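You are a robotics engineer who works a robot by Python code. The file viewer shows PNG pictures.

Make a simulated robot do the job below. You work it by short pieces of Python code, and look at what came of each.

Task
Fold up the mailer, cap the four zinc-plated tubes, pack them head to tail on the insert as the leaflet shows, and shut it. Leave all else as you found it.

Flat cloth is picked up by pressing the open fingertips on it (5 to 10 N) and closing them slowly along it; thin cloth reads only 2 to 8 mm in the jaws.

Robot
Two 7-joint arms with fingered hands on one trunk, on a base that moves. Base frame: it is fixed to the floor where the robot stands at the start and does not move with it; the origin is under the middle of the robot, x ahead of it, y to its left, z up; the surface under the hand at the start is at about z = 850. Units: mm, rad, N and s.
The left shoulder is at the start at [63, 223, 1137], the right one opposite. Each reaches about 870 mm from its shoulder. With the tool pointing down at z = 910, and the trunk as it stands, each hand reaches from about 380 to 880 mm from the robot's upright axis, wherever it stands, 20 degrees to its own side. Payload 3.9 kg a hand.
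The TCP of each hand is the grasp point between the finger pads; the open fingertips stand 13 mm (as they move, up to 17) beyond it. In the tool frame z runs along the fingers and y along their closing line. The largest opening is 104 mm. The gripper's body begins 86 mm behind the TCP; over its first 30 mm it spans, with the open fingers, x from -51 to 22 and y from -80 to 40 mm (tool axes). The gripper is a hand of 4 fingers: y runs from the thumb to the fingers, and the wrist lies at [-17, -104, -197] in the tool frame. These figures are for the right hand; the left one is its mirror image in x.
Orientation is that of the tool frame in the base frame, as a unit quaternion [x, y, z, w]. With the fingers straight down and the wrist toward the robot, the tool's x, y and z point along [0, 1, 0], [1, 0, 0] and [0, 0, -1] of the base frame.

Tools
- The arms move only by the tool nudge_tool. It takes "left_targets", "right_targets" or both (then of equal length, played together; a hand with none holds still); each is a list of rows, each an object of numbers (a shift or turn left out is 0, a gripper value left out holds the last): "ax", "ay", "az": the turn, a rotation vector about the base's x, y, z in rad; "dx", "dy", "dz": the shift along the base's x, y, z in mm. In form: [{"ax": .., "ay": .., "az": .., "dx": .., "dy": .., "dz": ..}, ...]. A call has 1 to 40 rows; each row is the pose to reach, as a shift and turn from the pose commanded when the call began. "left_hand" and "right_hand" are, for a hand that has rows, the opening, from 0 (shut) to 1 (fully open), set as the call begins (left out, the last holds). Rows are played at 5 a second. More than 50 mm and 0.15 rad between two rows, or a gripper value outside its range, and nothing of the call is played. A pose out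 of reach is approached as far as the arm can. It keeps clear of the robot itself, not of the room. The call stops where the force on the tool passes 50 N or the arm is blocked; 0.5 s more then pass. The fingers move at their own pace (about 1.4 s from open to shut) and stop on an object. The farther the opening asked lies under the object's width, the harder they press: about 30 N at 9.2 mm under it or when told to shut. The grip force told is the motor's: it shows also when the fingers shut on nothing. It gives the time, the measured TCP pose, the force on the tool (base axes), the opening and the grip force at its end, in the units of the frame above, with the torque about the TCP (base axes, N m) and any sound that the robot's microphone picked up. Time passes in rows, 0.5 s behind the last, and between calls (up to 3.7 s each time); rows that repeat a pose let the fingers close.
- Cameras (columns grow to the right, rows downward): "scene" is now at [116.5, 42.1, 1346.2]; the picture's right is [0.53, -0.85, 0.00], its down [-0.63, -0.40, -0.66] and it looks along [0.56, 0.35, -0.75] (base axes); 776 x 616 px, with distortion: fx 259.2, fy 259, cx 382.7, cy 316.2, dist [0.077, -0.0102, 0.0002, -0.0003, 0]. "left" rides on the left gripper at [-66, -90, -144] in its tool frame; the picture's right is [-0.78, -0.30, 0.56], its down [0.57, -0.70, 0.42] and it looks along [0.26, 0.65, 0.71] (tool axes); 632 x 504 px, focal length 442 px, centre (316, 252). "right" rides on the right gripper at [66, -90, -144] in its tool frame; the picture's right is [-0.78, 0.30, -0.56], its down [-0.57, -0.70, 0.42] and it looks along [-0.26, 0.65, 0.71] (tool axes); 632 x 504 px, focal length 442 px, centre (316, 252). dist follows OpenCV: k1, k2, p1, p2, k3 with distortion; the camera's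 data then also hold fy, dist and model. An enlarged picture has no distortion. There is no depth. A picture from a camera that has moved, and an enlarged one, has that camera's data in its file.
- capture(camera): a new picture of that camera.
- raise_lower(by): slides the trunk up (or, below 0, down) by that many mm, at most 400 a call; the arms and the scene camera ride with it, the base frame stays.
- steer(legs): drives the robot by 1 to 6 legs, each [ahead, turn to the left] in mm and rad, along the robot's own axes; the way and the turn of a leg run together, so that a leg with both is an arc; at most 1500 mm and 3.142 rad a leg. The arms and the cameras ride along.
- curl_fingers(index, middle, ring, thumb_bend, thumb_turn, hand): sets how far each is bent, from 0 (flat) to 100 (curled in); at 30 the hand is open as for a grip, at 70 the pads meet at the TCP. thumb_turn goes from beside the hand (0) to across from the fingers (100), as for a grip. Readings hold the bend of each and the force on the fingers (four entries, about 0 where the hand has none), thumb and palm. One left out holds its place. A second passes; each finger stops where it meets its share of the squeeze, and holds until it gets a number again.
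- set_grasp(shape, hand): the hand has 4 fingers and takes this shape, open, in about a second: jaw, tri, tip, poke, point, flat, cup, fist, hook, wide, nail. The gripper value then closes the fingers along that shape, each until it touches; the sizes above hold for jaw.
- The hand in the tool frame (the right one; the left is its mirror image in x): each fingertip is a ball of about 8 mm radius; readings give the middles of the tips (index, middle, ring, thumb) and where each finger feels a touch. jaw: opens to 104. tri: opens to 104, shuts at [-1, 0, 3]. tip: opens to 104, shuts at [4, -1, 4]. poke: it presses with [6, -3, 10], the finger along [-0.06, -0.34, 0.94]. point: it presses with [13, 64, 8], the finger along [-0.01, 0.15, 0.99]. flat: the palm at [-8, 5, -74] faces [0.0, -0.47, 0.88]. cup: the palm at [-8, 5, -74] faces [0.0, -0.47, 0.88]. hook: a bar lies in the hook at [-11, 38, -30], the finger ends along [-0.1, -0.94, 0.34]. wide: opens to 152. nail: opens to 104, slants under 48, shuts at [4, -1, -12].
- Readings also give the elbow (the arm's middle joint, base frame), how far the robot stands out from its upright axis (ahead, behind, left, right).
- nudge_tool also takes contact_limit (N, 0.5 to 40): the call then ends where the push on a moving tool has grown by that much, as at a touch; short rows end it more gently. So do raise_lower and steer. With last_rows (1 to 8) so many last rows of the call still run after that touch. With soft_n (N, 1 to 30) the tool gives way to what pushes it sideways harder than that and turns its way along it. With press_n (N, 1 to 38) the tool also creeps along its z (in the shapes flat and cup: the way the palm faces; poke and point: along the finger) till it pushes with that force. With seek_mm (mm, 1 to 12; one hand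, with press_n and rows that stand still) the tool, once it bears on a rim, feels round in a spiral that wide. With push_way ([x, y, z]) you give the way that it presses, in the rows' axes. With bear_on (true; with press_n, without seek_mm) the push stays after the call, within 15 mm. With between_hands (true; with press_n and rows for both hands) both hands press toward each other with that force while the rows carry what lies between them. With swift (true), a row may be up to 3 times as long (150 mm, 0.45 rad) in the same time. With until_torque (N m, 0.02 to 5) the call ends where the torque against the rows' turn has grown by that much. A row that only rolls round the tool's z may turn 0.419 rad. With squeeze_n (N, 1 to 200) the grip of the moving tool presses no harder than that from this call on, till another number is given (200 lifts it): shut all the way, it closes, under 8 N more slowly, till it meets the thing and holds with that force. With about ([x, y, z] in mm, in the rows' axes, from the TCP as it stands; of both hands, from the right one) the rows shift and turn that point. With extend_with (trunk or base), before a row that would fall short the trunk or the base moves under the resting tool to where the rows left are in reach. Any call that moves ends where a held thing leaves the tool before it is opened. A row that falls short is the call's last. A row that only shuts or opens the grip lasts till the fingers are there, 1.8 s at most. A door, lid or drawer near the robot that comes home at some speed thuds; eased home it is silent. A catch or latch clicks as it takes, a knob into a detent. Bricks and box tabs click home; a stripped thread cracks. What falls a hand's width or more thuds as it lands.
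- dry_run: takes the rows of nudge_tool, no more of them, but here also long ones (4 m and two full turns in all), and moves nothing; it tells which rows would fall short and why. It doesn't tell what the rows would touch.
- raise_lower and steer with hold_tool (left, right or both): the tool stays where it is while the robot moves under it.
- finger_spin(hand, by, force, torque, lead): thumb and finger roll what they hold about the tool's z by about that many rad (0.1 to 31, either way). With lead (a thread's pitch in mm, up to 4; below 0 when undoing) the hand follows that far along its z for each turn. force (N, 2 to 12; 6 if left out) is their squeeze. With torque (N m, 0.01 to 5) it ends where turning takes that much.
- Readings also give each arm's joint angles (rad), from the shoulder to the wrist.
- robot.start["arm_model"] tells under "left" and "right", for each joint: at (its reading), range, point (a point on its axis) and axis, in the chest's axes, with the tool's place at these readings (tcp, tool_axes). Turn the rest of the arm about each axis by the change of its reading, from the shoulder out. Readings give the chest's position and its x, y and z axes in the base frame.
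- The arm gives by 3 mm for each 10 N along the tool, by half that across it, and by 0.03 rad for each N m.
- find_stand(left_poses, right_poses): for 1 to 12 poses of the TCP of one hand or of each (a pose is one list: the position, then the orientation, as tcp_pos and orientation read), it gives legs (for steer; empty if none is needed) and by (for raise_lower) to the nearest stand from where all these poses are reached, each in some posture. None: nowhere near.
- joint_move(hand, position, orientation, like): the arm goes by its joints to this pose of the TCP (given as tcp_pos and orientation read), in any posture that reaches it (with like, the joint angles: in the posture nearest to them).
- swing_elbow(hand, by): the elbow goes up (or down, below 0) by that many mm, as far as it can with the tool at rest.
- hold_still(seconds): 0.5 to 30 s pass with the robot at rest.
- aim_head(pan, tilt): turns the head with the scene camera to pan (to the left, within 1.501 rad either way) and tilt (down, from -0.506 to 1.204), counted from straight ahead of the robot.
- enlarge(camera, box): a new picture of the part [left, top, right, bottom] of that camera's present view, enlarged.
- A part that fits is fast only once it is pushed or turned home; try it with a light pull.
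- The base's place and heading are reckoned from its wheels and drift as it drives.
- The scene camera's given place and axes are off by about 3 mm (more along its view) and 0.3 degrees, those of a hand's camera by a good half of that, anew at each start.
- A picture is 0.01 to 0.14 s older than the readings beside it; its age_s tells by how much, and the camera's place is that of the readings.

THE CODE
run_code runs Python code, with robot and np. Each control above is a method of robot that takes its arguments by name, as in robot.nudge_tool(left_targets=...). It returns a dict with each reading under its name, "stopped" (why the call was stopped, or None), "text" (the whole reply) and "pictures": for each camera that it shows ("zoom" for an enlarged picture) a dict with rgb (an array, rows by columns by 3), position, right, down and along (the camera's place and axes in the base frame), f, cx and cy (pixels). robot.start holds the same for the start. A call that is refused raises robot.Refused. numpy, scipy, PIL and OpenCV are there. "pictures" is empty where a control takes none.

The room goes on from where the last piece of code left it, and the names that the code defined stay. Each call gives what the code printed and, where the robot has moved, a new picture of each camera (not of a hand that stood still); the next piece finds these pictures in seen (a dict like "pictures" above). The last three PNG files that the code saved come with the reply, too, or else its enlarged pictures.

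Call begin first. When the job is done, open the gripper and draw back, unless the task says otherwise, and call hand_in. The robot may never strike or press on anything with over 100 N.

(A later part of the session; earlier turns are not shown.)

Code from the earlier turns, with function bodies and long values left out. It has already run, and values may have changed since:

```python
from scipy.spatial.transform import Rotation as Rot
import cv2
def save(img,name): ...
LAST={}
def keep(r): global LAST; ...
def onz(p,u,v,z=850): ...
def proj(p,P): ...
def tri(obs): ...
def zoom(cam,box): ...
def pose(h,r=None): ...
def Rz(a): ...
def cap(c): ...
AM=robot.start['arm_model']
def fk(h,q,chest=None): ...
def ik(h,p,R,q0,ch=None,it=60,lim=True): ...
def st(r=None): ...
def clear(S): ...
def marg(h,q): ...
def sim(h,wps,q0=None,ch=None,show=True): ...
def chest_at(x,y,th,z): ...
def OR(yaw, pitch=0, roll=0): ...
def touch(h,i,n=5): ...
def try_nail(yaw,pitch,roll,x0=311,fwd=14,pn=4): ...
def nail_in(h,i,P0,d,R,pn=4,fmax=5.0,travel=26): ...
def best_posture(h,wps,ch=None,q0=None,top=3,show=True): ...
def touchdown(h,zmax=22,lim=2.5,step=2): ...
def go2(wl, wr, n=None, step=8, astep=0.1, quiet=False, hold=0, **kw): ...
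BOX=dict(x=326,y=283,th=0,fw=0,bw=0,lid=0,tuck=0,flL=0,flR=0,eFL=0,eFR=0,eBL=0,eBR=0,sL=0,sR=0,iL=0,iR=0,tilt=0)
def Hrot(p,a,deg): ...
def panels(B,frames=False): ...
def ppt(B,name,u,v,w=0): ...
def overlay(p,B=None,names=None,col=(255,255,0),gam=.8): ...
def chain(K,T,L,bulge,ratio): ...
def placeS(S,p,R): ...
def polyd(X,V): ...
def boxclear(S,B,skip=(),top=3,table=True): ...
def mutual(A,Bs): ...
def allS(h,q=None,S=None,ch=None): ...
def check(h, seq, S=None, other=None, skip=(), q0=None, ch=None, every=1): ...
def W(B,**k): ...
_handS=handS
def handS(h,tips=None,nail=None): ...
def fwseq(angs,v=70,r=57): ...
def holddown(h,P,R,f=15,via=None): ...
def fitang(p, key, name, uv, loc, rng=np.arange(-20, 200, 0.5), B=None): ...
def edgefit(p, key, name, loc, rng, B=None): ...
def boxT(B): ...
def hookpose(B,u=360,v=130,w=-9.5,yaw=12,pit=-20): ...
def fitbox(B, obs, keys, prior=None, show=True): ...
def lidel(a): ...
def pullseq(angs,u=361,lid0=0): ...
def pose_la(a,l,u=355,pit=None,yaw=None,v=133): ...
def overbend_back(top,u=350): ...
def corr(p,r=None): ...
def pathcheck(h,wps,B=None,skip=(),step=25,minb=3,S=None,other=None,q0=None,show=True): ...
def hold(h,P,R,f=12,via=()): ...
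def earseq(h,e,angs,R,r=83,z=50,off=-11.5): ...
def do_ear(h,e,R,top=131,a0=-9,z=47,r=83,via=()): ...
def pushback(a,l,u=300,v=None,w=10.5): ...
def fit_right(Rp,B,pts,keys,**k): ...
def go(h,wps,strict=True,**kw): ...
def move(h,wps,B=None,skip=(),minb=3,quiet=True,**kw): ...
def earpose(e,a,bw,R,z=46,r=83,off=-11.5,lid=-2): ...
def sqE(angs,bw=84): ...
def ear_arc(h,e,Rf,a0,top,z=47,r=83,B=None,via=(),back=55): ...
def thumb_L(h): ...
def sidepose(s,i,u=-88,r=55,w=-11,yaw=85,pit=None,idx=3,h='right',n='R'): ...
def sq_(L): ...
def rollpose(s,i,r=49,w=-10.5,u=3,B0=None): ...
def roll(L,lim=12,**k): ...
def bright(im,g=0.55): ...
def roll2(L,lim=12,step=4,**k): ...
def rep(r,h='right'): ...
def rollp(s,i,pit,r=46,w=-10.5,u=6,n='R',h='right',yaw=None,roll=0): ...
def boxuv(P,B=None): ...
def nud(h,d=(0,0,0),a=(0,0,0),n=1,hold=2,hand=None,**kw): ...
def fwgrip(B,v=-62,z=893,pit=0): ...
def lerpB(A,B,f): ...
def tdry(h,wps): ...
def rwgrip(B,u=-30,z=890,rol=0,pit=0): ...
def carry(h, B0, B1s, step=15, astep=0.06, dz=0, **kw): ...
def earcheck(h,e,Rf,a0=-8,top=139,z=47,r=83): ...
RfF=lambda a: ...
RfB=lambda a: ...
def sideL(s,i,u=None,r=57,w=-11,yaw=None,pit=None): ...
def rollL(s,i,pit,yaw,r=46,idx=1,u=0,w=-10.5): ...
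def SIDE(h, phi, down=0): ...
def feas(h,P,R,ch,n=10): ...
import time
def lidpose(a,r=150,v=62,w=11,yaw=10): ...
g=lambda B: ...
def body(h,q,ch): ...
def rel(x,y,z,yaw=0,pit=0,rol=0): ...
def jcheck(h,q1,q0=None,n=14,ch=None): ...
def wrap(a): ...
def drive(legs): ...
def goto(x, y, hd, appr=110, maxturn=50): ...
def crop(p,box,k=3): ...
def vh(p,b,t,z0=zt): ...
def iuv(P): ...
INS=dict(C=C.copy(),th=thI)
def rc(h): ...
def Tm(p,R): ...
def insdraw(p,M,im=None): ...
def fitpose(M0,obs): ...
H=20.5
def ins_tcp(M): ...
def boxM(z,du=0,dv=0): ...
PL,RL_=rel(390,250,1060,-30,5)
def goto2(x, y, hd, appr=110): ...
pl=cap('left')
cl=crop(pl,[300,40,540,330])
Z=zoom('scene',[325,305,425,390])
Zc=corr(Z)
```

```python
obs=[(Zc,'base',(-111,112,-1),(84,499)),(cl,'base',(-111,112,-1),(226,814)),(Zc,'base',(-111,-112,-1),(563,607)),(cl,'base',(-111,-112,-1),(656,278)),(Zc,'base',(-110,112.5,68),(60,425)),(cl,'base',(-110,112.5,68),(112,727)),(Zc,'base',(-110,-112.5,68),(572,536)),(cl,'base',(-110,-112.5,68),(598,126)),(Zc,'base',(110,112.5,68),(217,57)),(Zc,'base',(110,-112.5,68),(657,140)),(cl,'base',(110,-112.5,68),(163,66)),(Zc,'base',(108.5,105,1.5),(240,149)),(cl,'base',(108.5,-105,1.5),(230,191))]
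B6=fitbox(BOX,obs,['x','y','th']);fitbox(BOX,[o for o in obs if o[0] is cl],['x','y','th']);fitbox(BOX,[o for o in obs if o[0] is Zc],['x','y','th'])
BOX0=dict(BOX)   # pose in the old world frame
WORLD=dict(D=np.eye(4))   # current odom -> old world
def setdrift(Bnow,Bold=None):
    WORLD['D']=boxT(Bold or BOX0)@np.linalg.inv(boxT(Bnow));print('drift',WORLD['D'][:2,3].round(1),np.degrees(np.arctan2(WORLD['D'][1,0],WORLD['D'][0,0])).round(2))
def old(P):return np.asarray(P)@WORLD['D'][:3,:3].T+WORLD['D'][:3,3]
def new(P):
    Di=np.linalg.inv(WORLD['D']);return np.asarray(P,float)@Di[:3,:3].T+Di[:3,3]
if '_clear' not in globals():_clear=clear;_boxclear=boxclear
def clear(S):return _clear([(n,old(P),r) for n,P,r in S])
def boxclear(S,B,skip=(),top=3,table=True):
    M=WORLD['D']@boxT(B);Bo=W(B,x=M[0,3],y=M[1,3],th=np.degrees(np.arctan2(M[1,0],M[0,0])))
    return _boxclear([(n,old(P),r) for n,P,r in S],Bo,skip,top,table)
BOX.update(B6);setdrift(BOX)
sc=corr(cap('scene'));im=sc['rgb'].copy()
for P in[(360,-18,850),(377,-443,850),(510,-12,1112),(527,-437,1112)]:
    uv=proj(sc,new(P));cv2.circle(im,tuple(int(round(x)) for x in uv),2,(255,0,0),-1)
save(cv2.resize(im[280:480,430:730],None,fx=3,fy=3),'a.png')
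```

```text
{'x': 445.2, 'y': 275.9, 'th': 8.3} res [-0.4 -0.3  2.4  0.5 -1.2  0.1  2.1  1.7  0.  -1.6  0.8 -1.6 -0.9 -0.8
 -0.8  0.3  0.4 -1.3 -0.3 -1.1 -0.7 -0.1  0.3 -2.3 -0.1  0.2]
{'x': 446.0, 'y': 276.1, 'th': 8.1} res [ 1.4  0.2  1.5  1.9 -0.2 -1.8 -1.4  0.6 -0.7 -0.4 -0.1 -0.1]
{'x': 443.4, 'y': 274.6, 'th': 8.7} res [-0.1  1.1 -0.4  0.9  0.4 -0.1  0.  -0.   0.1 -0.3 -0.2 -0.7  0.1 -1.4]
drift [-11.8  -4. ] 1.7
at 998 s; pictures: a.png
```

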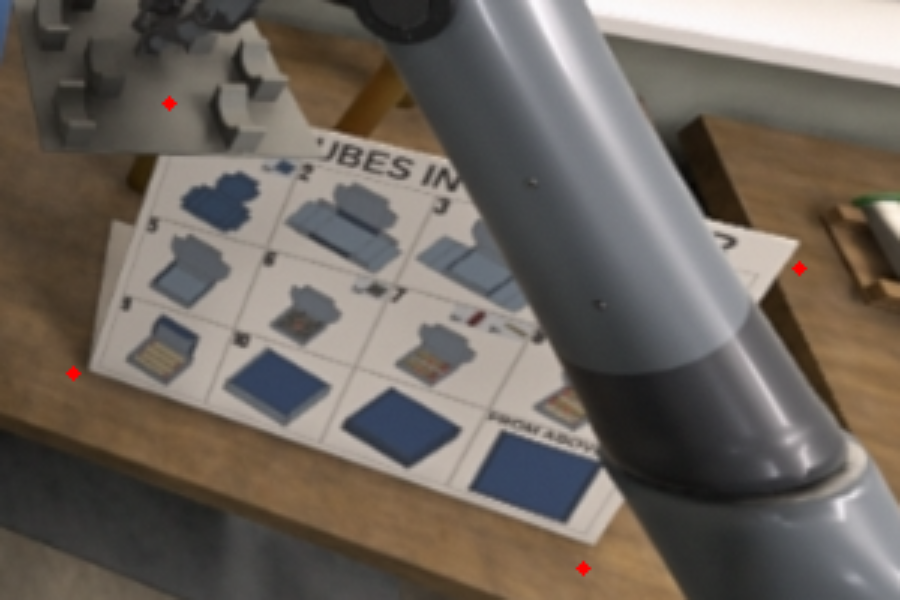

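```python
def insS():
    S=handS('right')
    for u in np.linspace(-100,100,9):
        for v in np.linspace(-95,95,9):
            if abs(u)==100 or abs(v)==95:S.append(('ins',(INS['T']@np.array([u,v,0,1.]))[:3],1))
    return S
wps=[ins_tcp(boxM(345,-25,-90)),ins_tcp(boxM(200,-12,0)),ins_tcp(boxM(85))]
c=pathcheck('right',wps,S=insS());print(tdry('right',wps)[:60])
if c['ok']:
    r=go('right',wps,step=25,hold=1,quiet=True);rep(r);rc('right')
Mi=Tm(*pose('right'))@INS['T']
pr=cap('right');save(bright(insdraw(pr,Mi,overlay(pr,BOX)),.7),'r.png')
Z=zoom('scene',[315,290,435,390]);Zc=corr(Z);save(bright(insdraw(Zc,Mi,overlay(Zc,BOX)),.7),'z.png')
pl=cap('left');cl=crop(pl,[270,20,540,330]);save(bright(insdraw(cl,Mi),.7),'l.png')
```

```text
right box (18, 'ins-fw') other (85, 'ins/middleD') room (149, 'palm-table') marg (0.41, 4) e0
every row is in reach
right fingertips at the last pose, as 
None [447.6, 275.9, 962.1] F [0.5, -0.3, -0.4] op 0.7 30.3 [19.4, 8.3, 0.0, 0.1, 27.6, 0.0] []
   clear right (148, 'palm-table') elb [ 164. -133. 1187.] q [ 0.55  0.17 -0.96  1.15 -0.03 -0.67  1.58]
at 1003 s; pictures: scene, right, r.png, z.png, l.png
```

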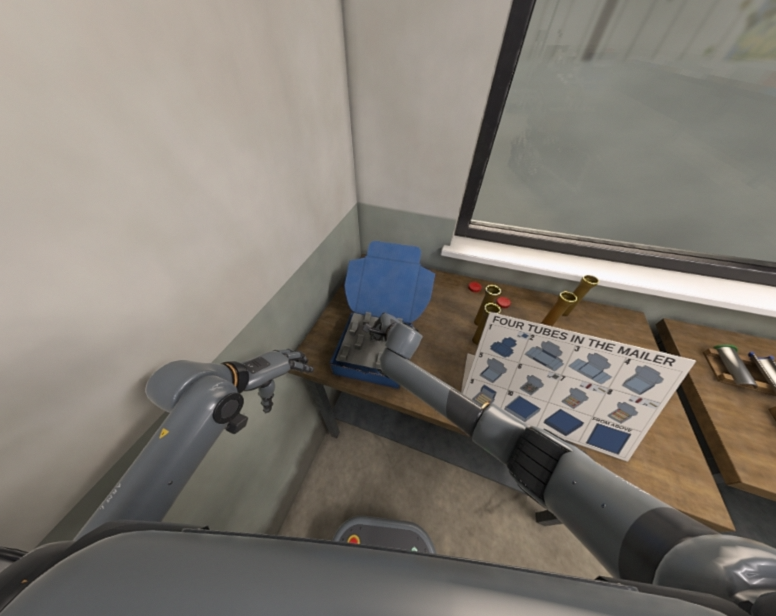

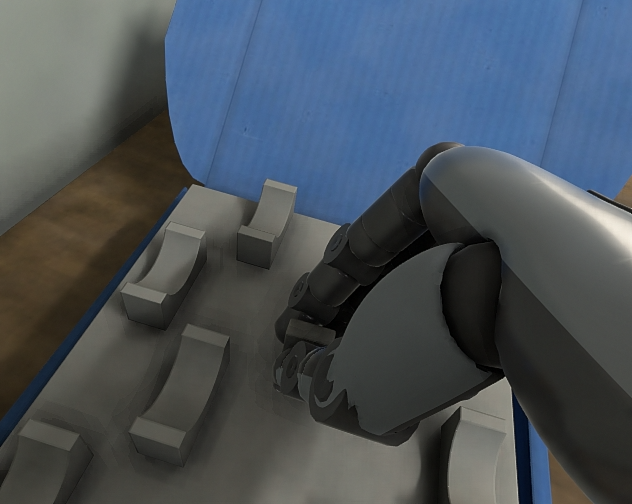

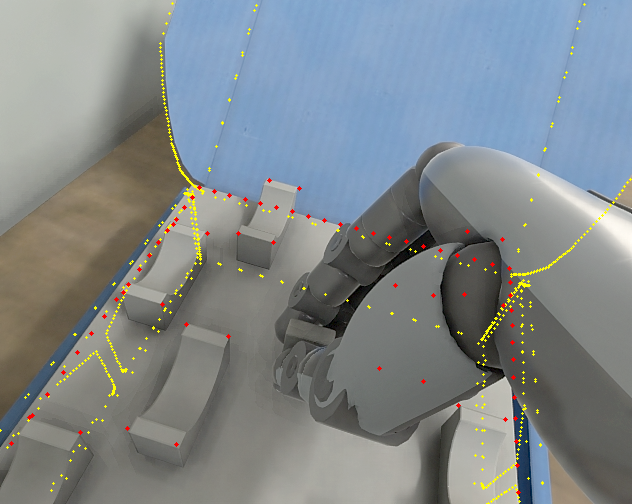

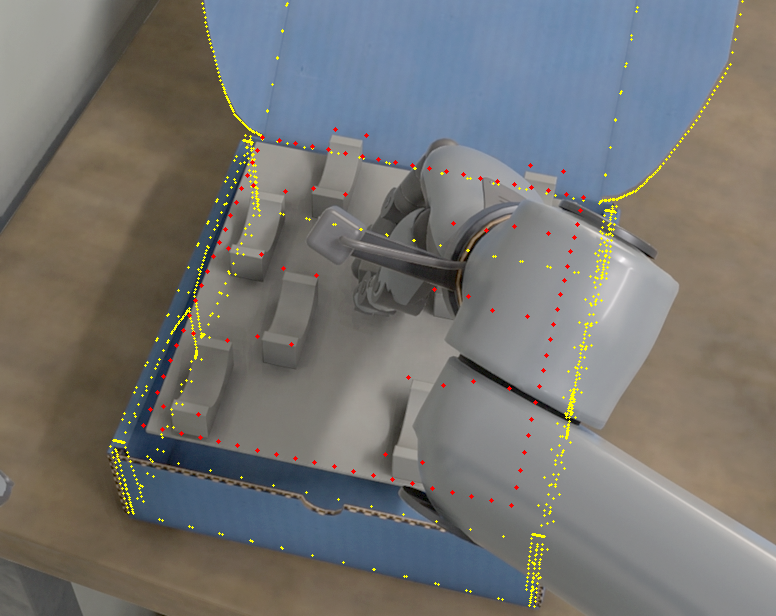

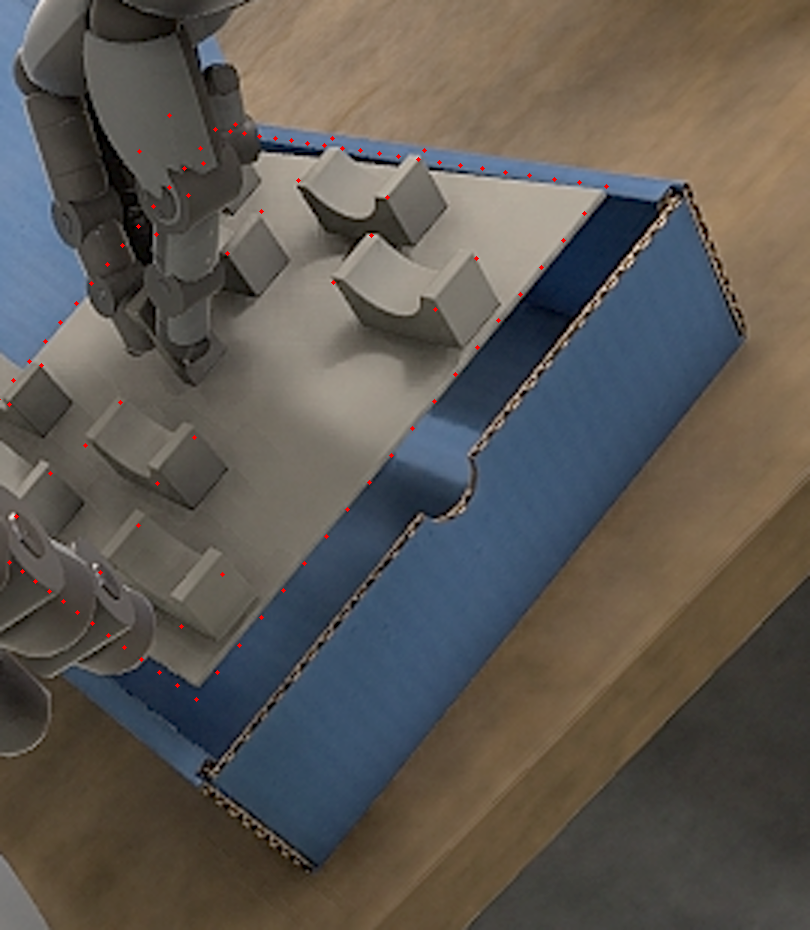

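```python
ob=[((98.7,49.7,H),(267,180)),((98.7,31.3,H),(297,186)),((53.7,49.7,H),(237,231)),((53.7,31.3,H),(271,239)),((47.9,82.2,H),(172,222)),((47.9,63.8,H),(206,230)),((2.9,82.2,H),(121,291)),((2.9,63.8,H),(160,301)),((-2.9,49.7,H),(188,324)),((-2.9,31.3,H),(230,333)),((-47.9,49.7,H),(130,430)),((-47.9,31.3,H),(178,447)),((-53.7,82.2,H),(29,420)),((-53.7,63.8,H),(77,432)),((-2.9,-63.8,H),(458,406)),((-2.9,-82.2,H),(506,420)),((100,95,0),(192,184))]
O=[(pr,P,uv) for P,uv in ob]+[(cl,(-100,-95,0),(606,190)),(cl,(-100,95,0),(198,686))]*2+[(Zc,(-100,95,0),(147,431)),(Zc,(100,95,0),(257,142))]
Mi=fitpose(Mi,O);INS['T']=np.linalg.inv(Tm(*pose('right')))@Mi
print([boxuv((Mi@np.array([u,v,0,1]))[:3]).round(1) for u in(-100,100) for v in(-95,95)])
r=go('right',[ins_tcp(boxM(82)),ins_tcp(boxM(50))],step=6,hold=1,quiet=True,contact_limit=2);rep(r)
Mi=Tm(*pose('right'))@INS['T']
Z=zoom('scene',[315,290,435,390]);Zc=corr(Z);save(bright(insdraw(Zc,Mi),.7),'z.png')
pl=cap('left');cl=crop(pl,[270,20,540,330]);save(bright(insdraw(cl,Mi),.7),'l.png')
```

```text
d [-0.4 -0.1  0.7] [2.4 0.4 1.2] rms 1.3
[array([-100.2,  -96.9,   82.5]), array([-105. ,   92.9,   90. ]), array([ 99.8, -91.7,  81.9]), array([94.9, 98. , 89.5])]
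None [452.2, 275.8, 925.3] F [-0.2, 0.1, -0.3] op 0.7 30.3 [19.5, 8.3, 0.0, 0.0, 27.8, 0.1] []
at 1005 s; pictures: scene, right, z.png, l.png
```

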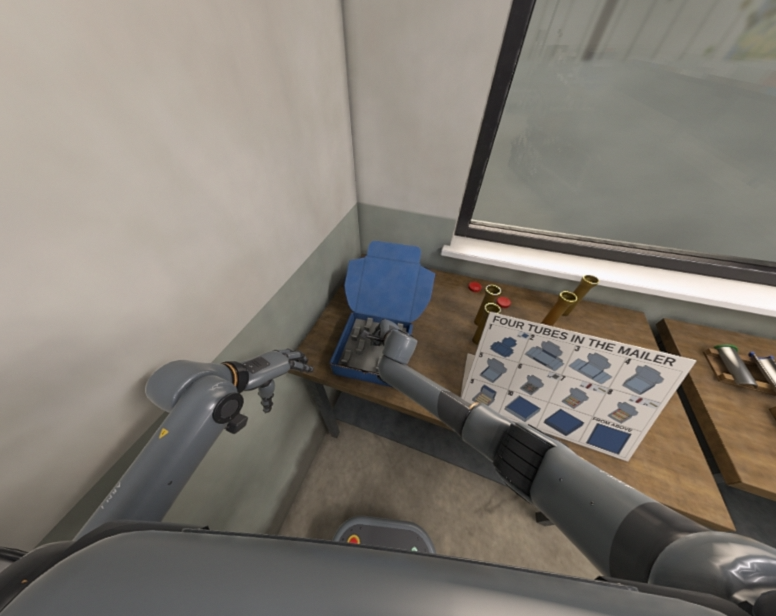

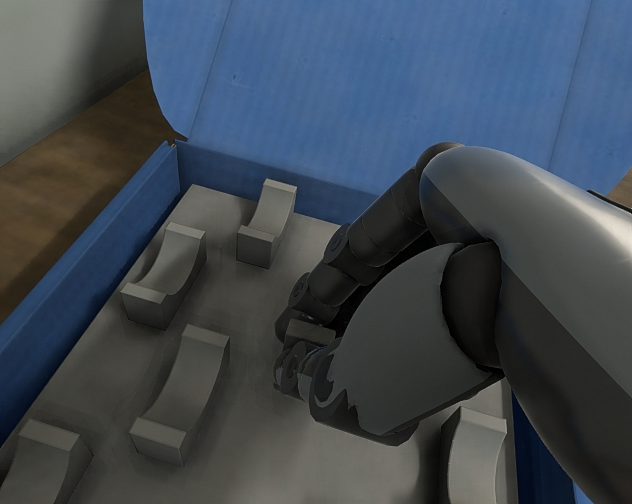

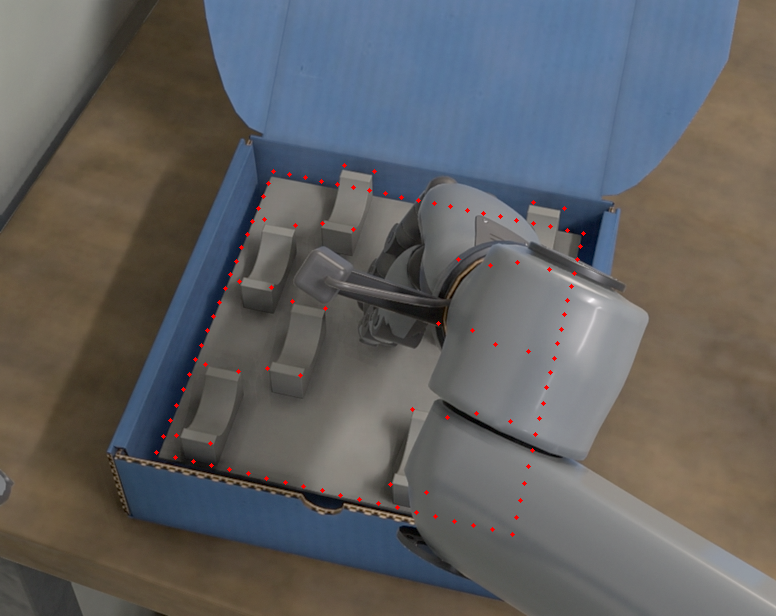

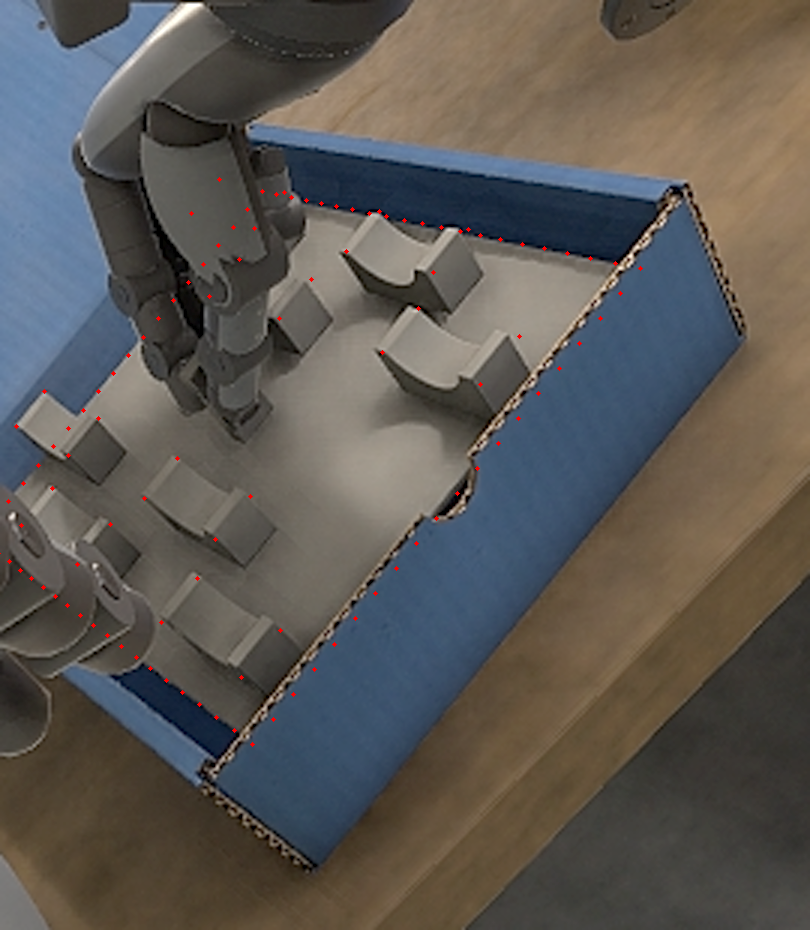

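```python
r=go('right',[ins_tcp(boxM(12,2.5))],step=6,quiet=True,contact_limit=2);rep(r)
r=go('right',[ins_tcp(boxM(-2,2.5))],step=1.5,quiet=True,contact_limit=2);rep(r)
Mi=Tm(*pose('right'))@INS['T'];print([boxuv((Mi@np.array([u,v,0,1]))[:3]).round(1) for u in(-100,100) for v in(-95,95)])
r=nud('right',hand=0.3,hold=5)
r=go('right',[(pose('right')[0]+[0,0,45],None)],step=12,quiet=True);rep(r)
move('right',[(pose('right')[0]+[-10,-20,70],None),((370,60,1130),OR(15,5,10))],step=30)
Z=zoom('scene',[325,305,425,390]);Zc=corr(Z);save(bright(insdraw(Zc,boxM(3.5,2.5)),.7),'z.png')
pl=cap('left');cl=crop(pl,[270,20,540,330]);save(bright(insdraw(cl,boxM(3.5,2.5)),.7),'l.png')
```

```text
None [451.1, 275.2, 889.1] F [-0.2, 0.6, -1.5] op 0.7 30.1 [19.5, 8.3, 0.0, 0.0, 27.8, 0.1] []
stopped in row 8 (right hand): the force on the tool changed by as much as was asked; the commanded pose now lies on the row's line, as far along as the tool got [452.9, 277.4, 880.8] F [-0.3, 0.0, 0.2] op 0.0 30.4 [18.9, 8.5, 0.1, 0.0, 27.3, 0.1] []
[array([-97.2, -94.5,   5.3]), array([-96.9,  95.4,   4.2]), array([102.8, -94.9,   5.1]), array([103.1,  95.1,   4. ])]
None [453.0, 277.6, 880.5] F [0.8, 0.4, -0.3] op 28.9 0.0 [0.0, 0.1, 0.0, 0.1, 0.0, 0.0] []
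None [451.4, 277.6, 925.5] F [0.4, -0.5, 0.3] op 28.9 0.1 [0.1, 0.1, 0.1, 0.0, 0.1, 0.0] []
right box (62, 'ringP-iR') other (135, 'cam/indexD') room (139, 'palm-table') marg (0.21, 4) e0
at 1015 s; pictures: scene, right, z.png, l.png
```

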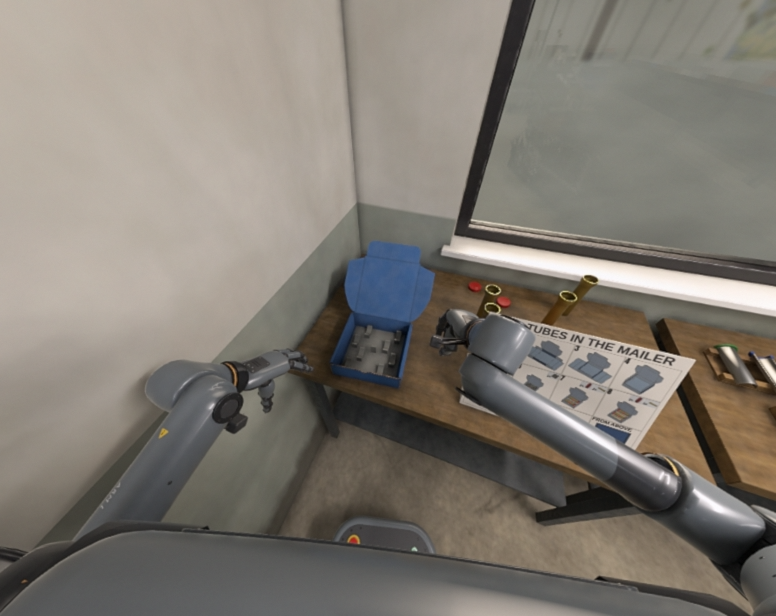

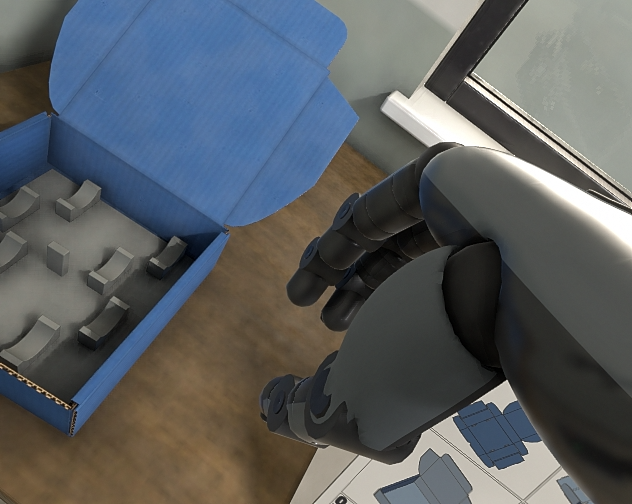

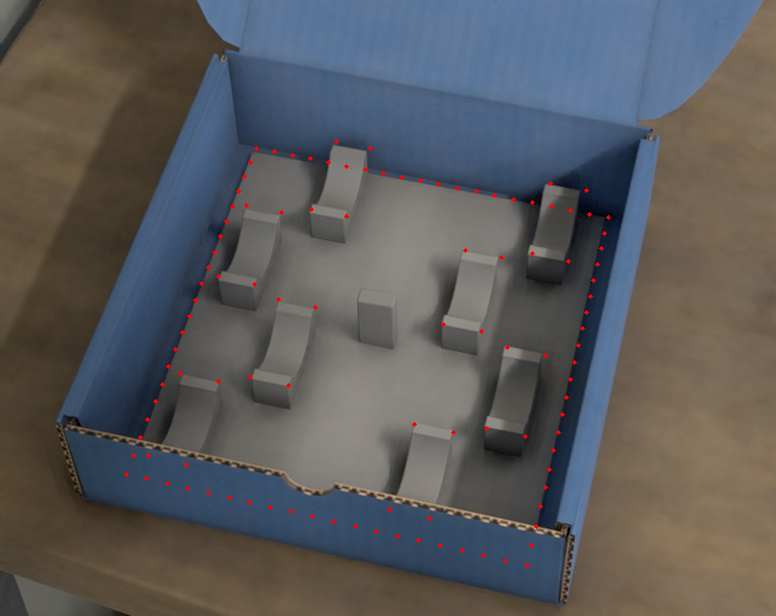

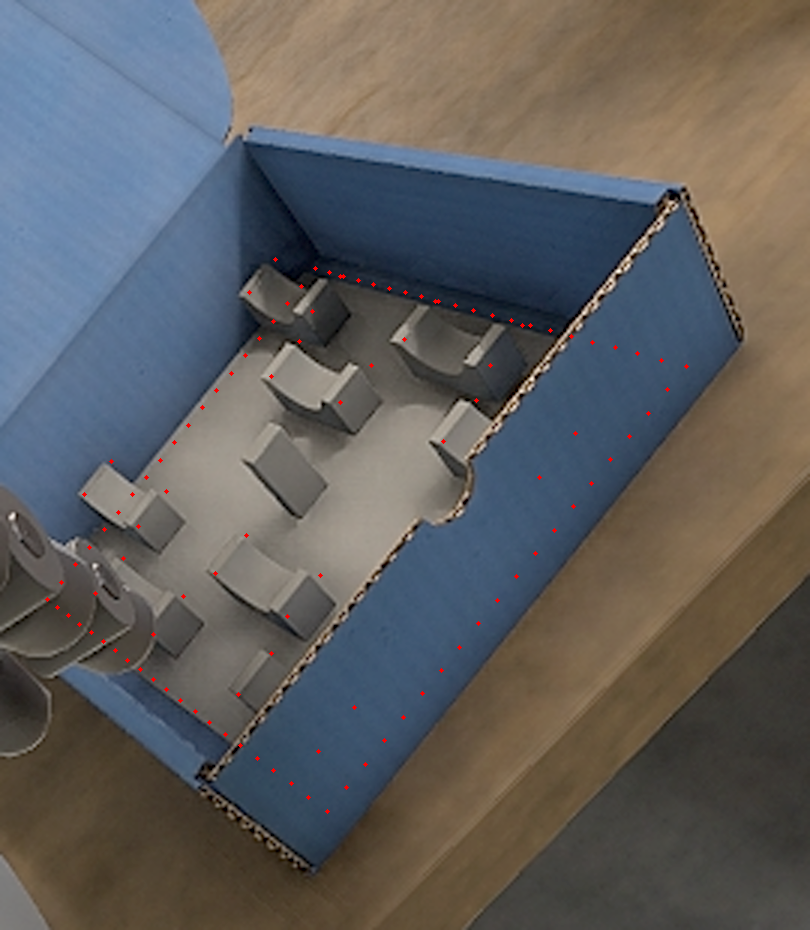

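```python
BOX['ins']=1
sc=corr(cap('scene'));pr=cap('right')
Z=zoom('scene',[430,225,610,345]);save(Z['rgb'],'z.png');Zs=corr(Z)
```

```text
at 1015 s; pictures: z.png
```

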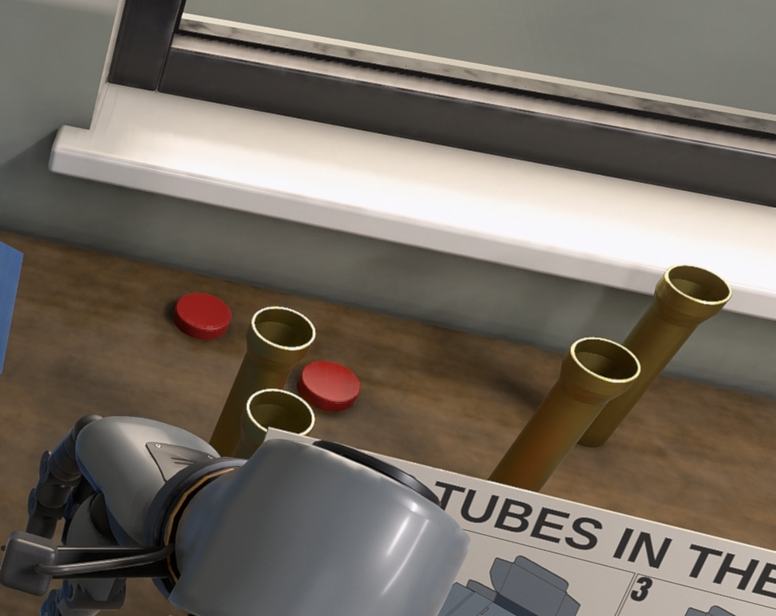

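```python
cr=crop(pr,[360,75,440,150],8);save(cr['rgb'],'a.png')
print([ (np.round(old(X),0),e) for X,e in [tri([(Zs,52,150),(pr,383,97)]),tri([(Zs,51,171),(pr,380,108)])]])
print('caps',[old(onz(Zs,*uv,862)).round() for uv in[(203,310),(330,379)]],'tubes',[old(onz(Zs,*uv,1024.5)).round() for uv in[(280,412),(283,328),(605,360),(697,286)]])
print('leaf TL',old(onz(Zs,268,429,1112)).round(),'TR',old(onz(sc,696,360,1112)).round(),'BL',old(onz(sc,460,404,851)).round(),'BR',old(onz(sc,628,461,851)).round(),'foot',old(onz(sc,468,354,851)).round())
q=np.array(AM['right']['at']);q[3]=0.035
for q4 in(0.035,.15,.3,.5,.8):
    q[3]=q4;_,_,pts,axs=fk('right',q);print(q4,np.linalg.norm(pts[5]-pts[1]).round(),np.linalg.norm(pts[5]-pts[0]).round())
```

```text
[(array([945., 207., 971.]), [2.9, 2.9]), (array([928., 200., 961.]), [1.2, 1.2])]
caps [array([912.,  26., 862.]), array([866., -98., 862.])] tubes [array([ 630.,  -38., 1024.]), array([ 719.,  -26., 1024.]), array([ 782., -249., 1024.]), array([ 902., -316., 1024.])]
leaf TL [ 519.  -19. 1112.] TR [ 553. -443. 1112.] BL [366. -34. 851.] BR [ 401. -455.  851.] foot [557. -21. 851.]
0.035 633.0 666.0
0.15 632.0 662.0
0.3 627.0 652.0
0.5 615.0 634.0
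0.8 586.0 594.0
at 1015 s; pictures: a.png
```

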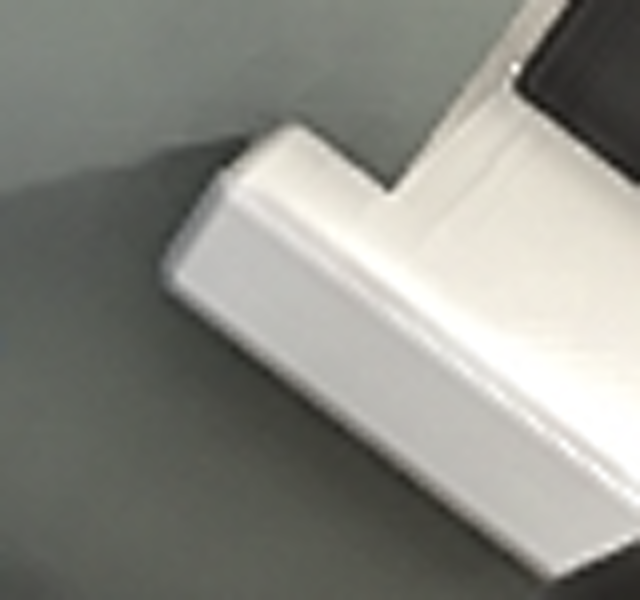

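```python
D_old=WORLD['D'].copy();WORLD['D']=np.eye(4);BOX0=dict(BOX)
LEAF=np.array([onz(sc,460,404,851),onz(sc,628,461,851),onz(sc,696,360,1112),onz(Zs,268,429,1112)]);print(LEAF.round())
TUB={k:onz(Zs,*uv,1024.5)[:2] for k,uv in zip('ABCD',[(280,412),(283,328),(605,360),(697,286)])}
CAPS={1:onz(Zs,203,310,862)[:2],2:onz(Zs,330,379,862)[:2]}
# rigid map of the first survey onto this one
src=np.array([(620,-42),(711.5,-32),(767,-256),(890,-328),(903,14),(850,-108)]);dst=np.array(list(TUB.values())+list(CAPS.values()))
def rigid2(src,dst):
    a=src-src.mean(0);b=dst-dst.mean(0);t=np.arctan2((a[:,0]*b[:,1]-a[:,1]*b[:,0]).sum(),(a*b).sum());M=Tm([0,0,0],Rz(np.degrees(t)));M[:2,3]=dst.mean(0)-M[:2,:2]@src.mean(0)
    print('rigid',M[:2,3].round(1),np.degrees(t).round(2),'res',np.linalg.norm(src@M[:2,:2].T+M[:2,3]-dst,axis=1).round(1));return M
M01=rigid2(src,dst);m01=lambda P:(M01@np.r_[P[0],P[1],0,1])[:2]
CAPS[3]=m01((675,-184));CAPS[4]=m01((663,-274));print(TUB,CAPS)
print('sill',[onz(Zs,*uv,z).round() for z in(1010,990) for uv in[(52,150),(776,285)]])
print('table front',[onz(sc,*uv,849.5).round() for uv in[(290,370),(460,428),(735,531)]],'back',[onz(Zs,*uv,849.5).round() for uv in[(30,235),(540,350),(770,398)]])
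print('wall',m01((0,560)),m01((900,596)))
```

```text
[[ 377.  -42.  851.]
 [ 399. -463.  851.]
 [ 552. -456. 1112.]
 [ 530.  -31. 1112.]]
rigid [21.2 -2.8] -0.64 res [0.9 2.7 0.9 4.3 1.1 5. ]
{'A': array([640.76884363, -52.56769834]), 'B': array([730.10299123, -44.19238377]), 'C': array([ 786.00116171, -267.95996268]), 'D': array([ 903.71282926, -338.62745652])} {1: array([924.54836595,   2.23099734]), 2: array([ 874.99436213, -120.50002753]), 3: array([ 694.12185478, -194.30881511]), 4: array([ 681.11502576, -284.16883068])}
sill [array([ 907.,  173., 1010.]), array([ 951., -407., 1010.]), array([936., 177., 990.]), array([ 982., -422.,  990.])]
table front [array([278., 509., 850.]), array([308., -55., 850.]), array([ 334., -642.,  850.])] back [array([987., 187., 850.]), array([1006., -306.,  850.]), array([1020., -502.,  850.])]
wall [ 27.4934936  557.20141641] [927.84012316 583.12334979]
at 1015 s; pictures: none, as the robot has not moved
```

```python
LEAFP=np.array([[376,-36,850],[397,-466,850],[549,-460,1114],[528,-28,1114]],float)
LEAFF=np.array([[376,-28,852],[397,-466,852],[590,-460,852],[570,-20,852]],float)
LEAFB=np.array([[550,-60,850],[570,-430,850],[545,-430,1090],[525,-60,1090]],float)
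def fixpoly(V):
    n=np.cross(V[1]-V[0],V[2]-V[1]);n/=np.linalg.norm(n);return V-np.outer((V-V[0])@n,n)
LEAFP,LEAFB=fixpoly(LEAFP),fixpoly(LEAFB)
def worldD(X,tubes=None):
    X=old(X);x,y,z=X.T;D={}
    D['wall']=557+.029*x-y;D['back']=998-.036*y-x
    D['table']=np.hypot(np.maximum(0,302-.045*y-x),np.maximum(0,np.maximum(z-849.5,815-z)))
    D['sill']=np.linalg.norm([np.maximum(0,918-.04*y-x),np.maximum(0,y-182),np.maximum(0,np.maximum(z-1012,955-z))],axis=0)
    D['leaf']=np.minimum(np.minimum(polyd(X,LEAFP),polyd(X,LEAFF)),polyd(X,LEAFB))
    for k,t in(TUB if tubes is None else tubes).items():
        rr=np.hypot(x-t[0],y-t[1])
        D['tube'+k]=np.minimum(np.hypot(np.maximum(0,rr-18),np.maximum(0,z-1000)),np.hypot(np.maximum(0,rr-26),np.maximum(0,np.maximum(z-1027,1000-z))))
    return D
def clear(S,tubes=None,skip=()):
    X=np.array([s[1] for s in S]);r=np.array([s[2] for s in S]);best=(1e9,'')
    for k,d in worldD(X,tubes).items():
        d=d-r
        if skip:d=np.where([any(s[0].startswith(a) and b in('*',k) for a,b in skip) for s in S],1e9,d)
        i=int(np.argmin(d))
        if d[i]<best[0]:best=(round(float(d[i])),S[i][0]+'-'+k)
    return best
def boxclear(S,B,skip=(),top=3,table=True):
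    X=np.array([s[1] for s in S]);r=np.array([s[2] for s in S]);out=[]
    D={k:polyd(X,V)-r-1 for k,V in panels(B).items() if k[0] not in 'e' or B.get('iL',0)<170}
    for k,d in worldD(X).items():
        if k!='table' or table:D[k.upper() if k[:4]!='tube' else k]=d-r
    for k,d in D.items():
        for i in np.argsort(d):
            nm=S[i][0]
            if any(nm.startswith(a) and (b=='*' or b==k) for a,b in skip):continue
            out.append((int(round(d[i])),nm+'-'+k));break
    return sorted(out)[:top]
def basex(hd,y):
    a=np.radians(abs(hd));return 298-.045*y-(115*np.cos(a)+110*np.sin(a)+120)-25
TIPS_TRI=np.array([[11,42,4],[-11,43,4],[-30,-6.5,-54],[0.5,-44,3.]])
LIDP=[panels(BOX)[k] for k in('lid','tuck','flL','flR')]
def score(h,P,v,q0,tubes,S):
    by,hd,cz,yaw,rol=v;ch=chest_at(basex(hd,by),by,hd,cz);R=OR(yaw,0,rol)
    q,e,_=ik(h,P,R,q0,ch,it=25)
    if e>1.5:return -100-e,q,None
    A=allS(h,q,S,ch);c=clear([s for s in A if not(s[0][-1] in'TD3' and s[0][:-1] in('index','middle','thumb'))],tubes,skip=[('index','table'),('middle','table'),('thumb','table')])
    X=np.array([s[1] for s in A]);r=np.array([s[2] for s in A]);cl=min((polyd(X,V)-r).min() for V in LIDP)
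    m=min(marg(h,q)[0],q[3]-.15)
    return min(c[0],cl,m*200,60)-.1*abs(rol)-.03*abs(hd),q,(c,round(cl),round(m,2))
def search(h,P,tubes,T=7,seed=0,rolmax=25):
    rs=np.random.RandomState(seed);m=1 if h=='right' else -1;S=_handS(h,TIPS_TRI*[m,1,1],False);t0=time.time();pool=[]
    lo=np.array([-600,-15 if m==1 else -60,1100,-100,-rolmax]);hi=np.array([60,60 if m==1 else 15,1480,100,rolmax])
    while time.time()-t0<T*.4:
        v=lo+(hi-lo)*rs.rand(5);q0=np.array([.8,.5,-.5,.9,.6,-.8,.5])+rs.randn(7)*[.6,.4,.6,.2,.8,.3,.8]
        s,q,i=score(h,P,v,q0,tubes,S);pool.append((s,v,q,i))
    pool.sort(key=lambda t:-t[0]);pool=pool[:4]
    while time.time()-t0<T:
        k=rs.randint(4);s,v,q,i=pool[k];f=rs.rand()**2;v2=np.clip(v+rs.randn(5)*[60,8,50,15,8]*f,lo,hi)
        s2,q2,i2=score(h,P,v2,q+rs.randn(7)*.3*f,tubes,S)
        if s2>s:pool[k]=(s2,v2,q2,i2)
    pool.sort(key=lambda t:-t[0])
    for s,v,q,i in pool[:2]:print('  ',h,'%.0f'%s,'by,hd,cz,yaw,rol',v.round(),q.round(2),i)
    return pool[0]
for k in(1,2):
    print('cap',k)
    for h in('right','left'):search(h,np.r_[CAPS[k],862],{},T=9)
```

```text
cap 1
   right -8 by,hd,cz,yaw,rol [  -7.   40. 1255.  -44.   25.] [ 1.2   0.85 -2.23  0.68  1.34 -0.5   2.33] ((-4, 'palm-sill'), 100, 0.34)
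   right -15 by,hd,cz,yaw,rol [  56.   59. 1249.    4.   -0.] [ 0.34  1.37 -0.83  0.84  1.33 -0.52  0.7 ] ((-13, 'palm-sill'), 104, np.float64(0.69))
   left -1 by,hd,cz,yaw,rol [  60.  -44. 1163.   69.  -25.] [ 1.27  0.7  -2.07  0.36  1.54 -1.04  2.3 ] ((3, 'palm-sill'), 121, np.float64(0.21))
   left -1 by,hd,cz,yaw,rol [ -38.  -51. 1119.   70.  -25.] [ 0.54  1.18 -0.5   1.04  0.52 -1.39  2.2 ] ((3, 'palm-sill'), 58, 0.62)
cap 2
   right 32 by,hd,cz,yaw,rol [-213.   55. 1229.   88.  -25.] [ 0.86  1.44 -1.38  1.01  2.54 -0.46 -1.53] ((36, 'fore-leaf'), 279, 0.33)
   right 32 by,hd,cz,yaw,rol [-256.   58. 1265.   87.  -25.] [ 0.68  1.36 -1.15  0.97  2.32 -0.41 -1.38] ((36, 'palm-sill'), 279, 0.55)
   left 26 by,hd,cz,yaw,rol [-108.  -59. 1309.   65.  -10.] [ 0.78  1.21 -1.57  0.88  1.2  -1.03  2.39] ((29, 'indexK-sill'), 252, 0.61)
   left 23 by,hd,cz,yaw,rol [  32.  -58. 1143.   51.  -13.] [ 0.66  1.09 -0.59  1.05  0.57 -1.49  2.  ] ((26, 'indexK-sill'), 98, 0.52)
at 1015 s; pictures: none, as the robot has not moved
```

```python
keep(robot.set_grasp(shape='tip',hand='right'));r=nud('right',hand=0.68,hold=4);print(r['right_fingertips'])
TIPS_TRI0=TIPS_TRI.copy();TIPS_TRI=np.array(r['right_fingertips'])
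def score(h,P,v,q0,tubes,S):
    by,hd,cz,yaw,rol=v;ch=chest_at(basex(hd,by),by,hd,cz);R=OR(yaw,0,rol)
    q,e,_=ik(h,P,R,q0,ch,it=25)
    if e>1.5:return -100-e,q,None
    A=allS(h,q,S,ch);c=clear(A,tubes,skip=[('indexT','table'),('indexD','table'),('index2','table'),('thumbT','table'),('thumb3','table'),('thumbD','table')])
    X=np.array([s[1] for s in A]);r=np.array([s[2] for s in A]);cl=min((polyd(X,V)-r).min() for V in LIDP)
    m=min(marg(h,q)[0],q[3]-.15)
    return min(c[0],cl,m*200,45)-.05*abs(rol)-.1*abs(hd),q,(c,round(cl),round(m,2))
for k in(1,2):
    print('cap',k)
    for h in('right','left'):search(h,np.r_[CAPS[k],860],{},T=9,rolmax=60)
print('D');search('right',np.r_[TUB['D'],1012],{},T=8,rolmax=55)
```

```text
None [370.9, 60.5, 1129.3] F [0.4, 0.4, 0.3] op 73.3 0.1 [0.1, 0.0, 0.0, 0.1, 0.0, 0.0] []
[[11.0, 42.1, 4.6], [-10.7, -3.9, -45.9], [-29.5, -7.4, -54.0], [-0.1, -44.1, 2.6]]
cap 1
   right 9 by,hd,cz,yaw,rol [  12.   55. 1200.   81.  -48.] [ 1.    1.58 -1.93  1.21  1.75  0.27 -0.69] ((17, 'palm-sill'), 153, 0.63)
   right -24 by,hd,cz,yaw,rol [ -77.   55. 1221.   36.   -4.] [ 0.95  0.9  -0.2   0.12  1.04 -0.74 -0.52] ((-18, 'palm-sill'), 141, np.float64(-0.03))
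   left 11 by,hd,cz,yaw,rol [-262.  -26. 1158.  -75.   47.] [ 1.05  1.2  -1.89  0.69  0.6   0.49  0.32] ((16, 'palm-sill'), 18, np.float64(0.54))
   left 8 by,hd,cz,yaw,rol [   8.  -29. 1112.   69.  -31.] [ 1.36  0.5  -1.83  0.35  1.22 -1.05  2.32] ((12, 'palm-sill'), 103, np.float64(0.2))
cap 2
   right 22 by,hd,cz,yaw,rol [ -62.   40. 1301.   59.  -27.] [ 1.19  0.53  2.34  0.54 -0.93 -0.65 -1.93] ((27, 'ringK-sill'), 238, 0.22)
   right 18 by,hd,cz,yaw,rol [ -73.   51. 1278.   43.  -33.] [ 1.02  1.42 -2.15  1.08 -0.19 -0.2   1.95] ((25, 'indexP-table'), 216, 0.41)
   left 26 by,hd,cz,yaw,rol [-152.  -32. 1124.  -76.   22.] [ 1.38  1.19 -2.09  0.81 -0.05  0.61  1.36] ((30, 'indexP-table'), 75, 0.48)
   left 19 by,hd,cz,yaw,rol [ -37.  -31. 1104.   34.  -17.] [ 1.08  0.76 -0.95  0.94  0.62 -1.22  1.7 ] ((23, 'indexK-sill'), 98, np.float64(0.79))
D
   right 20 by,hd,cz,yaw,rol [-476.   42. 1264.   85.  -17.] [ 1.2   0.82 -0.69  0.36  1.59 -1.04 -1.26] ((25, 'indexT-sill'), 464, np.float64(0.21))
   right 20 by,hd,cz,yaw,rol [-359.   48. 1182.   85.  -10.] [ 1.21  1.19 -0.79  0.35  1.85 -1.35 -1.34] ((25, 'indexT-sill'), 466, np.float64(0.2))
at 1018 s; pictures: scene, right
```

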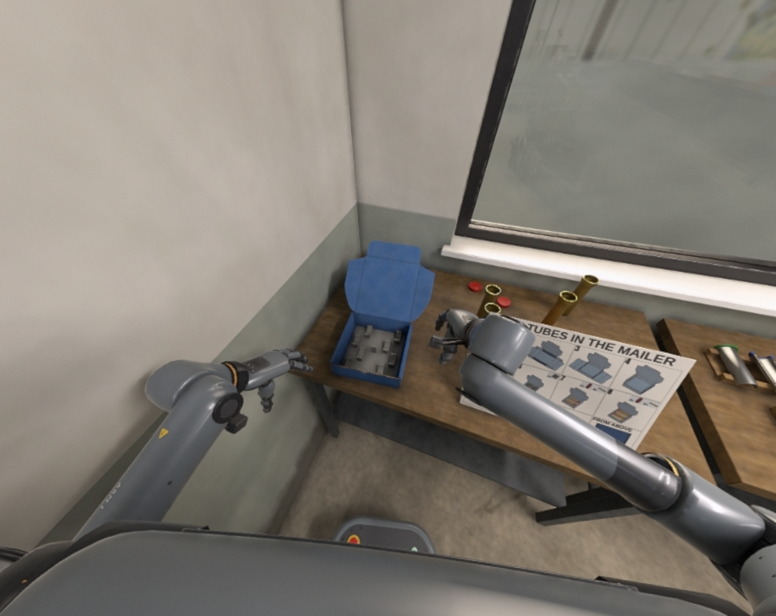

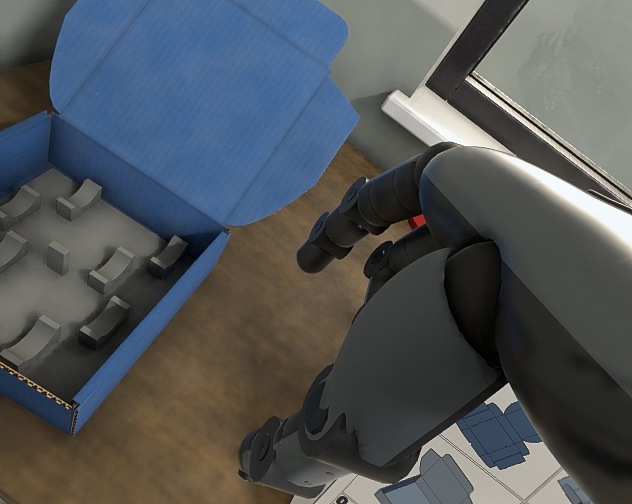

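```python
keep(robot.set_grasp(shape='jaw',hand='right'))
r=keep(robot.curl_fingers(index=42,middle=42,ring=42,thumb_bend=30,thumb_turn=0,hand='right'));r=keep(robot.hold_still(seconds=1));print(r['right_fingertips'],r['right_bend'])
TIPS_HOOK=np.array(r['right_fingertips'])
def hookS(h):
    m=1 if h=='right' else -1
    S=[s for s in _handS(h,TIPS_HOOK*[m,1,1],False) if not s[0].startswith('thumb')]
    K=np.array([12*m,-28,-98.]);T=TIPS_HOOK[3]*[m,1,1]
    return S+[('thumb',K+(T-K)*f,rr) for f,rr in((0,16),(.25,19),(.5,15),(.75,12),(1,10))]
def hookP(h,c,yaw,pit,back=41,z=859):
    m=1 if h=='right' else -1;R=OR(yaw,pit);loc=(TIPS_HOOK[0]+TIPS_HOOK[1])/2*[m,1,1]
    return np.r_[c+back*np.array([np.cos(np.radians(yaw)),np.sin(np.radians(yaw))]),z]-R.apply(loc),R
def gscore(h,P,R,ch,q0,tubes,S,skip):
    q,e,_=ik(h,P,R,q0,ch,it=25)
    if e>1.5:return -100-e,q,None
    A=allS(h,q,S,ch);c=clear(A,tubes,skip=skip)
    X=np.array([s[1] for s in A]);r=np.array([s[2] for s in A]);cl=min((polyd(X,V)-r).min() for V in LIDP)
    m=min(marg(h,q)[0],q[3]-.15)
    return min(c[0],cl,m*200,50),q,(c,round(cl),round(m,2),fk(h,q,ch)[2][3].round())
def gsearch(f,lo,hi,sd,T=8,seed=0,show=2):
    rs=np.random.RandomState(seed);t0=time.time();pool=[];lo=np.array(lo,float);hi=np.array(hi,float)
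    while time.time()-t0<T*.4:
        v=lo+(hi-lo)*rs.rand(len(lo));q0=np.array([.8,.5,-.5,.9,.6,-.8,.5])+rs.randn(7)*[.5,.3,.5,.2,.6,.3,.6]
        s,q,i=f(v,q0);pool.append((s,v,q,i))
    pool.sort(key=lambda t:-t[0]);pool=pool[:4]
    while time.time()-t0<T:
        k=rs.randint(4);s,v,q,i=pool[k];g=rs.rand()**2;v2=np.clip(v+rs.randn(len(lo))*sd*g,lo,hi)
        s2,q2,i2=f(v2,q+rs.randn(7)*.3*g)
        if s2>s:pool[k]=(s2,v2,q2,i2)
    pool.sort(key=lambda t:-t[0])
    for s,v,q,i in pool[:show]:print('   %.0f'%s,v.round(),q.round(2),i)
    return pool[0]
SKF=[(a+b,'table') for a in('index','middle','ring') for b in 'TD2P']
tb={'A':(350,60),'B':(430,65)}
for k in(1,2):
  for h in('left','right'):
    m=1 if h=='right' else -1;S=hookS(h);print('cap',k,h,'by hd cz yaw pit')
    def f(v,q0):
        P,R=hookP(h,CAPS[k],v[3],v[4]);s,q,i=gscore(h,P,R,chest_at(basex(v[1],v[0]),v[0],v[1],v[2]),q0,tb,S,SKF);return s-.1*abs(v[1]),q,i
    gsearch(f,[-500,-10 if m==1 else -60,1050,-60,10],[60,60 if m==1 else 10,1480,60,32],np.array([60,8,50,12,5]))
```

```text
[[11.9, 58.2, 3.1], [-10.9, 44.2, 3.7], [-33.1, 44.0, 0.6], [99.5, -41.7, -54.1]] [30.0, 42.0, 42.0, 35.0, 19.0]
cap 1 left by hd cz yaw pit
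   14 [-197.  -23. 1209.   11.   23.] [ 1.01  0.98 -1.72  0.8   0.22 -0.44  2.05] ((16, 'middleK-sill'), 68, np.float64(0.65), array([ 442.,   66., 1137.]))
   13 [  46.  -26. 1117.    6.   23.] [ 1.1   0.61 -1.17  0.68  0.28 -0.78  1.46] ((16, 'middleK-sill'), 18, np.float64(0.53), array([ 447.,  178., 1032.]))
cap 1 right by hd cz yaw pit
   8 [  59.   50. 1219.  -13.   20.] [ 1.21  1.32 -2.4   1.08  0.41 -0.5   2.57] ((13, 'middleK-sill'), 72, 0.17, array([ 504.,  -62., 1225.]))
   -9 [  37.   56. 1330.   16.   11.] [ 0.58  0.89 -0.    0.15  1.27 -0.35 -0.51] ((-3, 'palm-sill'), 118, np.float64(0.0), array([ 486.,   -5., 1206.]))
cap 2 left by hd cz yaw pit
   30 [  38.  -48. 1219.   -5.   13.] [ 0.7   1.02 -1.    1.06  0.39 -0.79  1.48] ((35, 'thumb-table'), 83, np.float64(0.91), array([ 481.,  145., 1114.]))
   30 [ -75.  -52. 1262.   -3.   13.] [ 0.28  1.2  -0.75  1.2   0.27 -0.66  1.59] ((35, 'thumb-table'), 112, np.float64(1.05), array([ 469.,  106., 1152.]))
cap 2 right by hd cz yaw pit
   30 [  57.   39. 1215.  -47.   13.] [ 1.46  0.47  2.39  1.    0.54  0.37 -2.16] ((34, 'fore-leaf'), 95, 0.17, array([ 466.,   53., 1201.]))
   29 [ -29.   59. 1294.  -20.   12.] [ 0.71  1.56 -1.95  1.25  0.44 -0.54  2.56] ((35, 'fore-leaf'), 165, 0.44, array([ 511., -159., 1288.]))
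at 1021 s; pictures: scene, right
```

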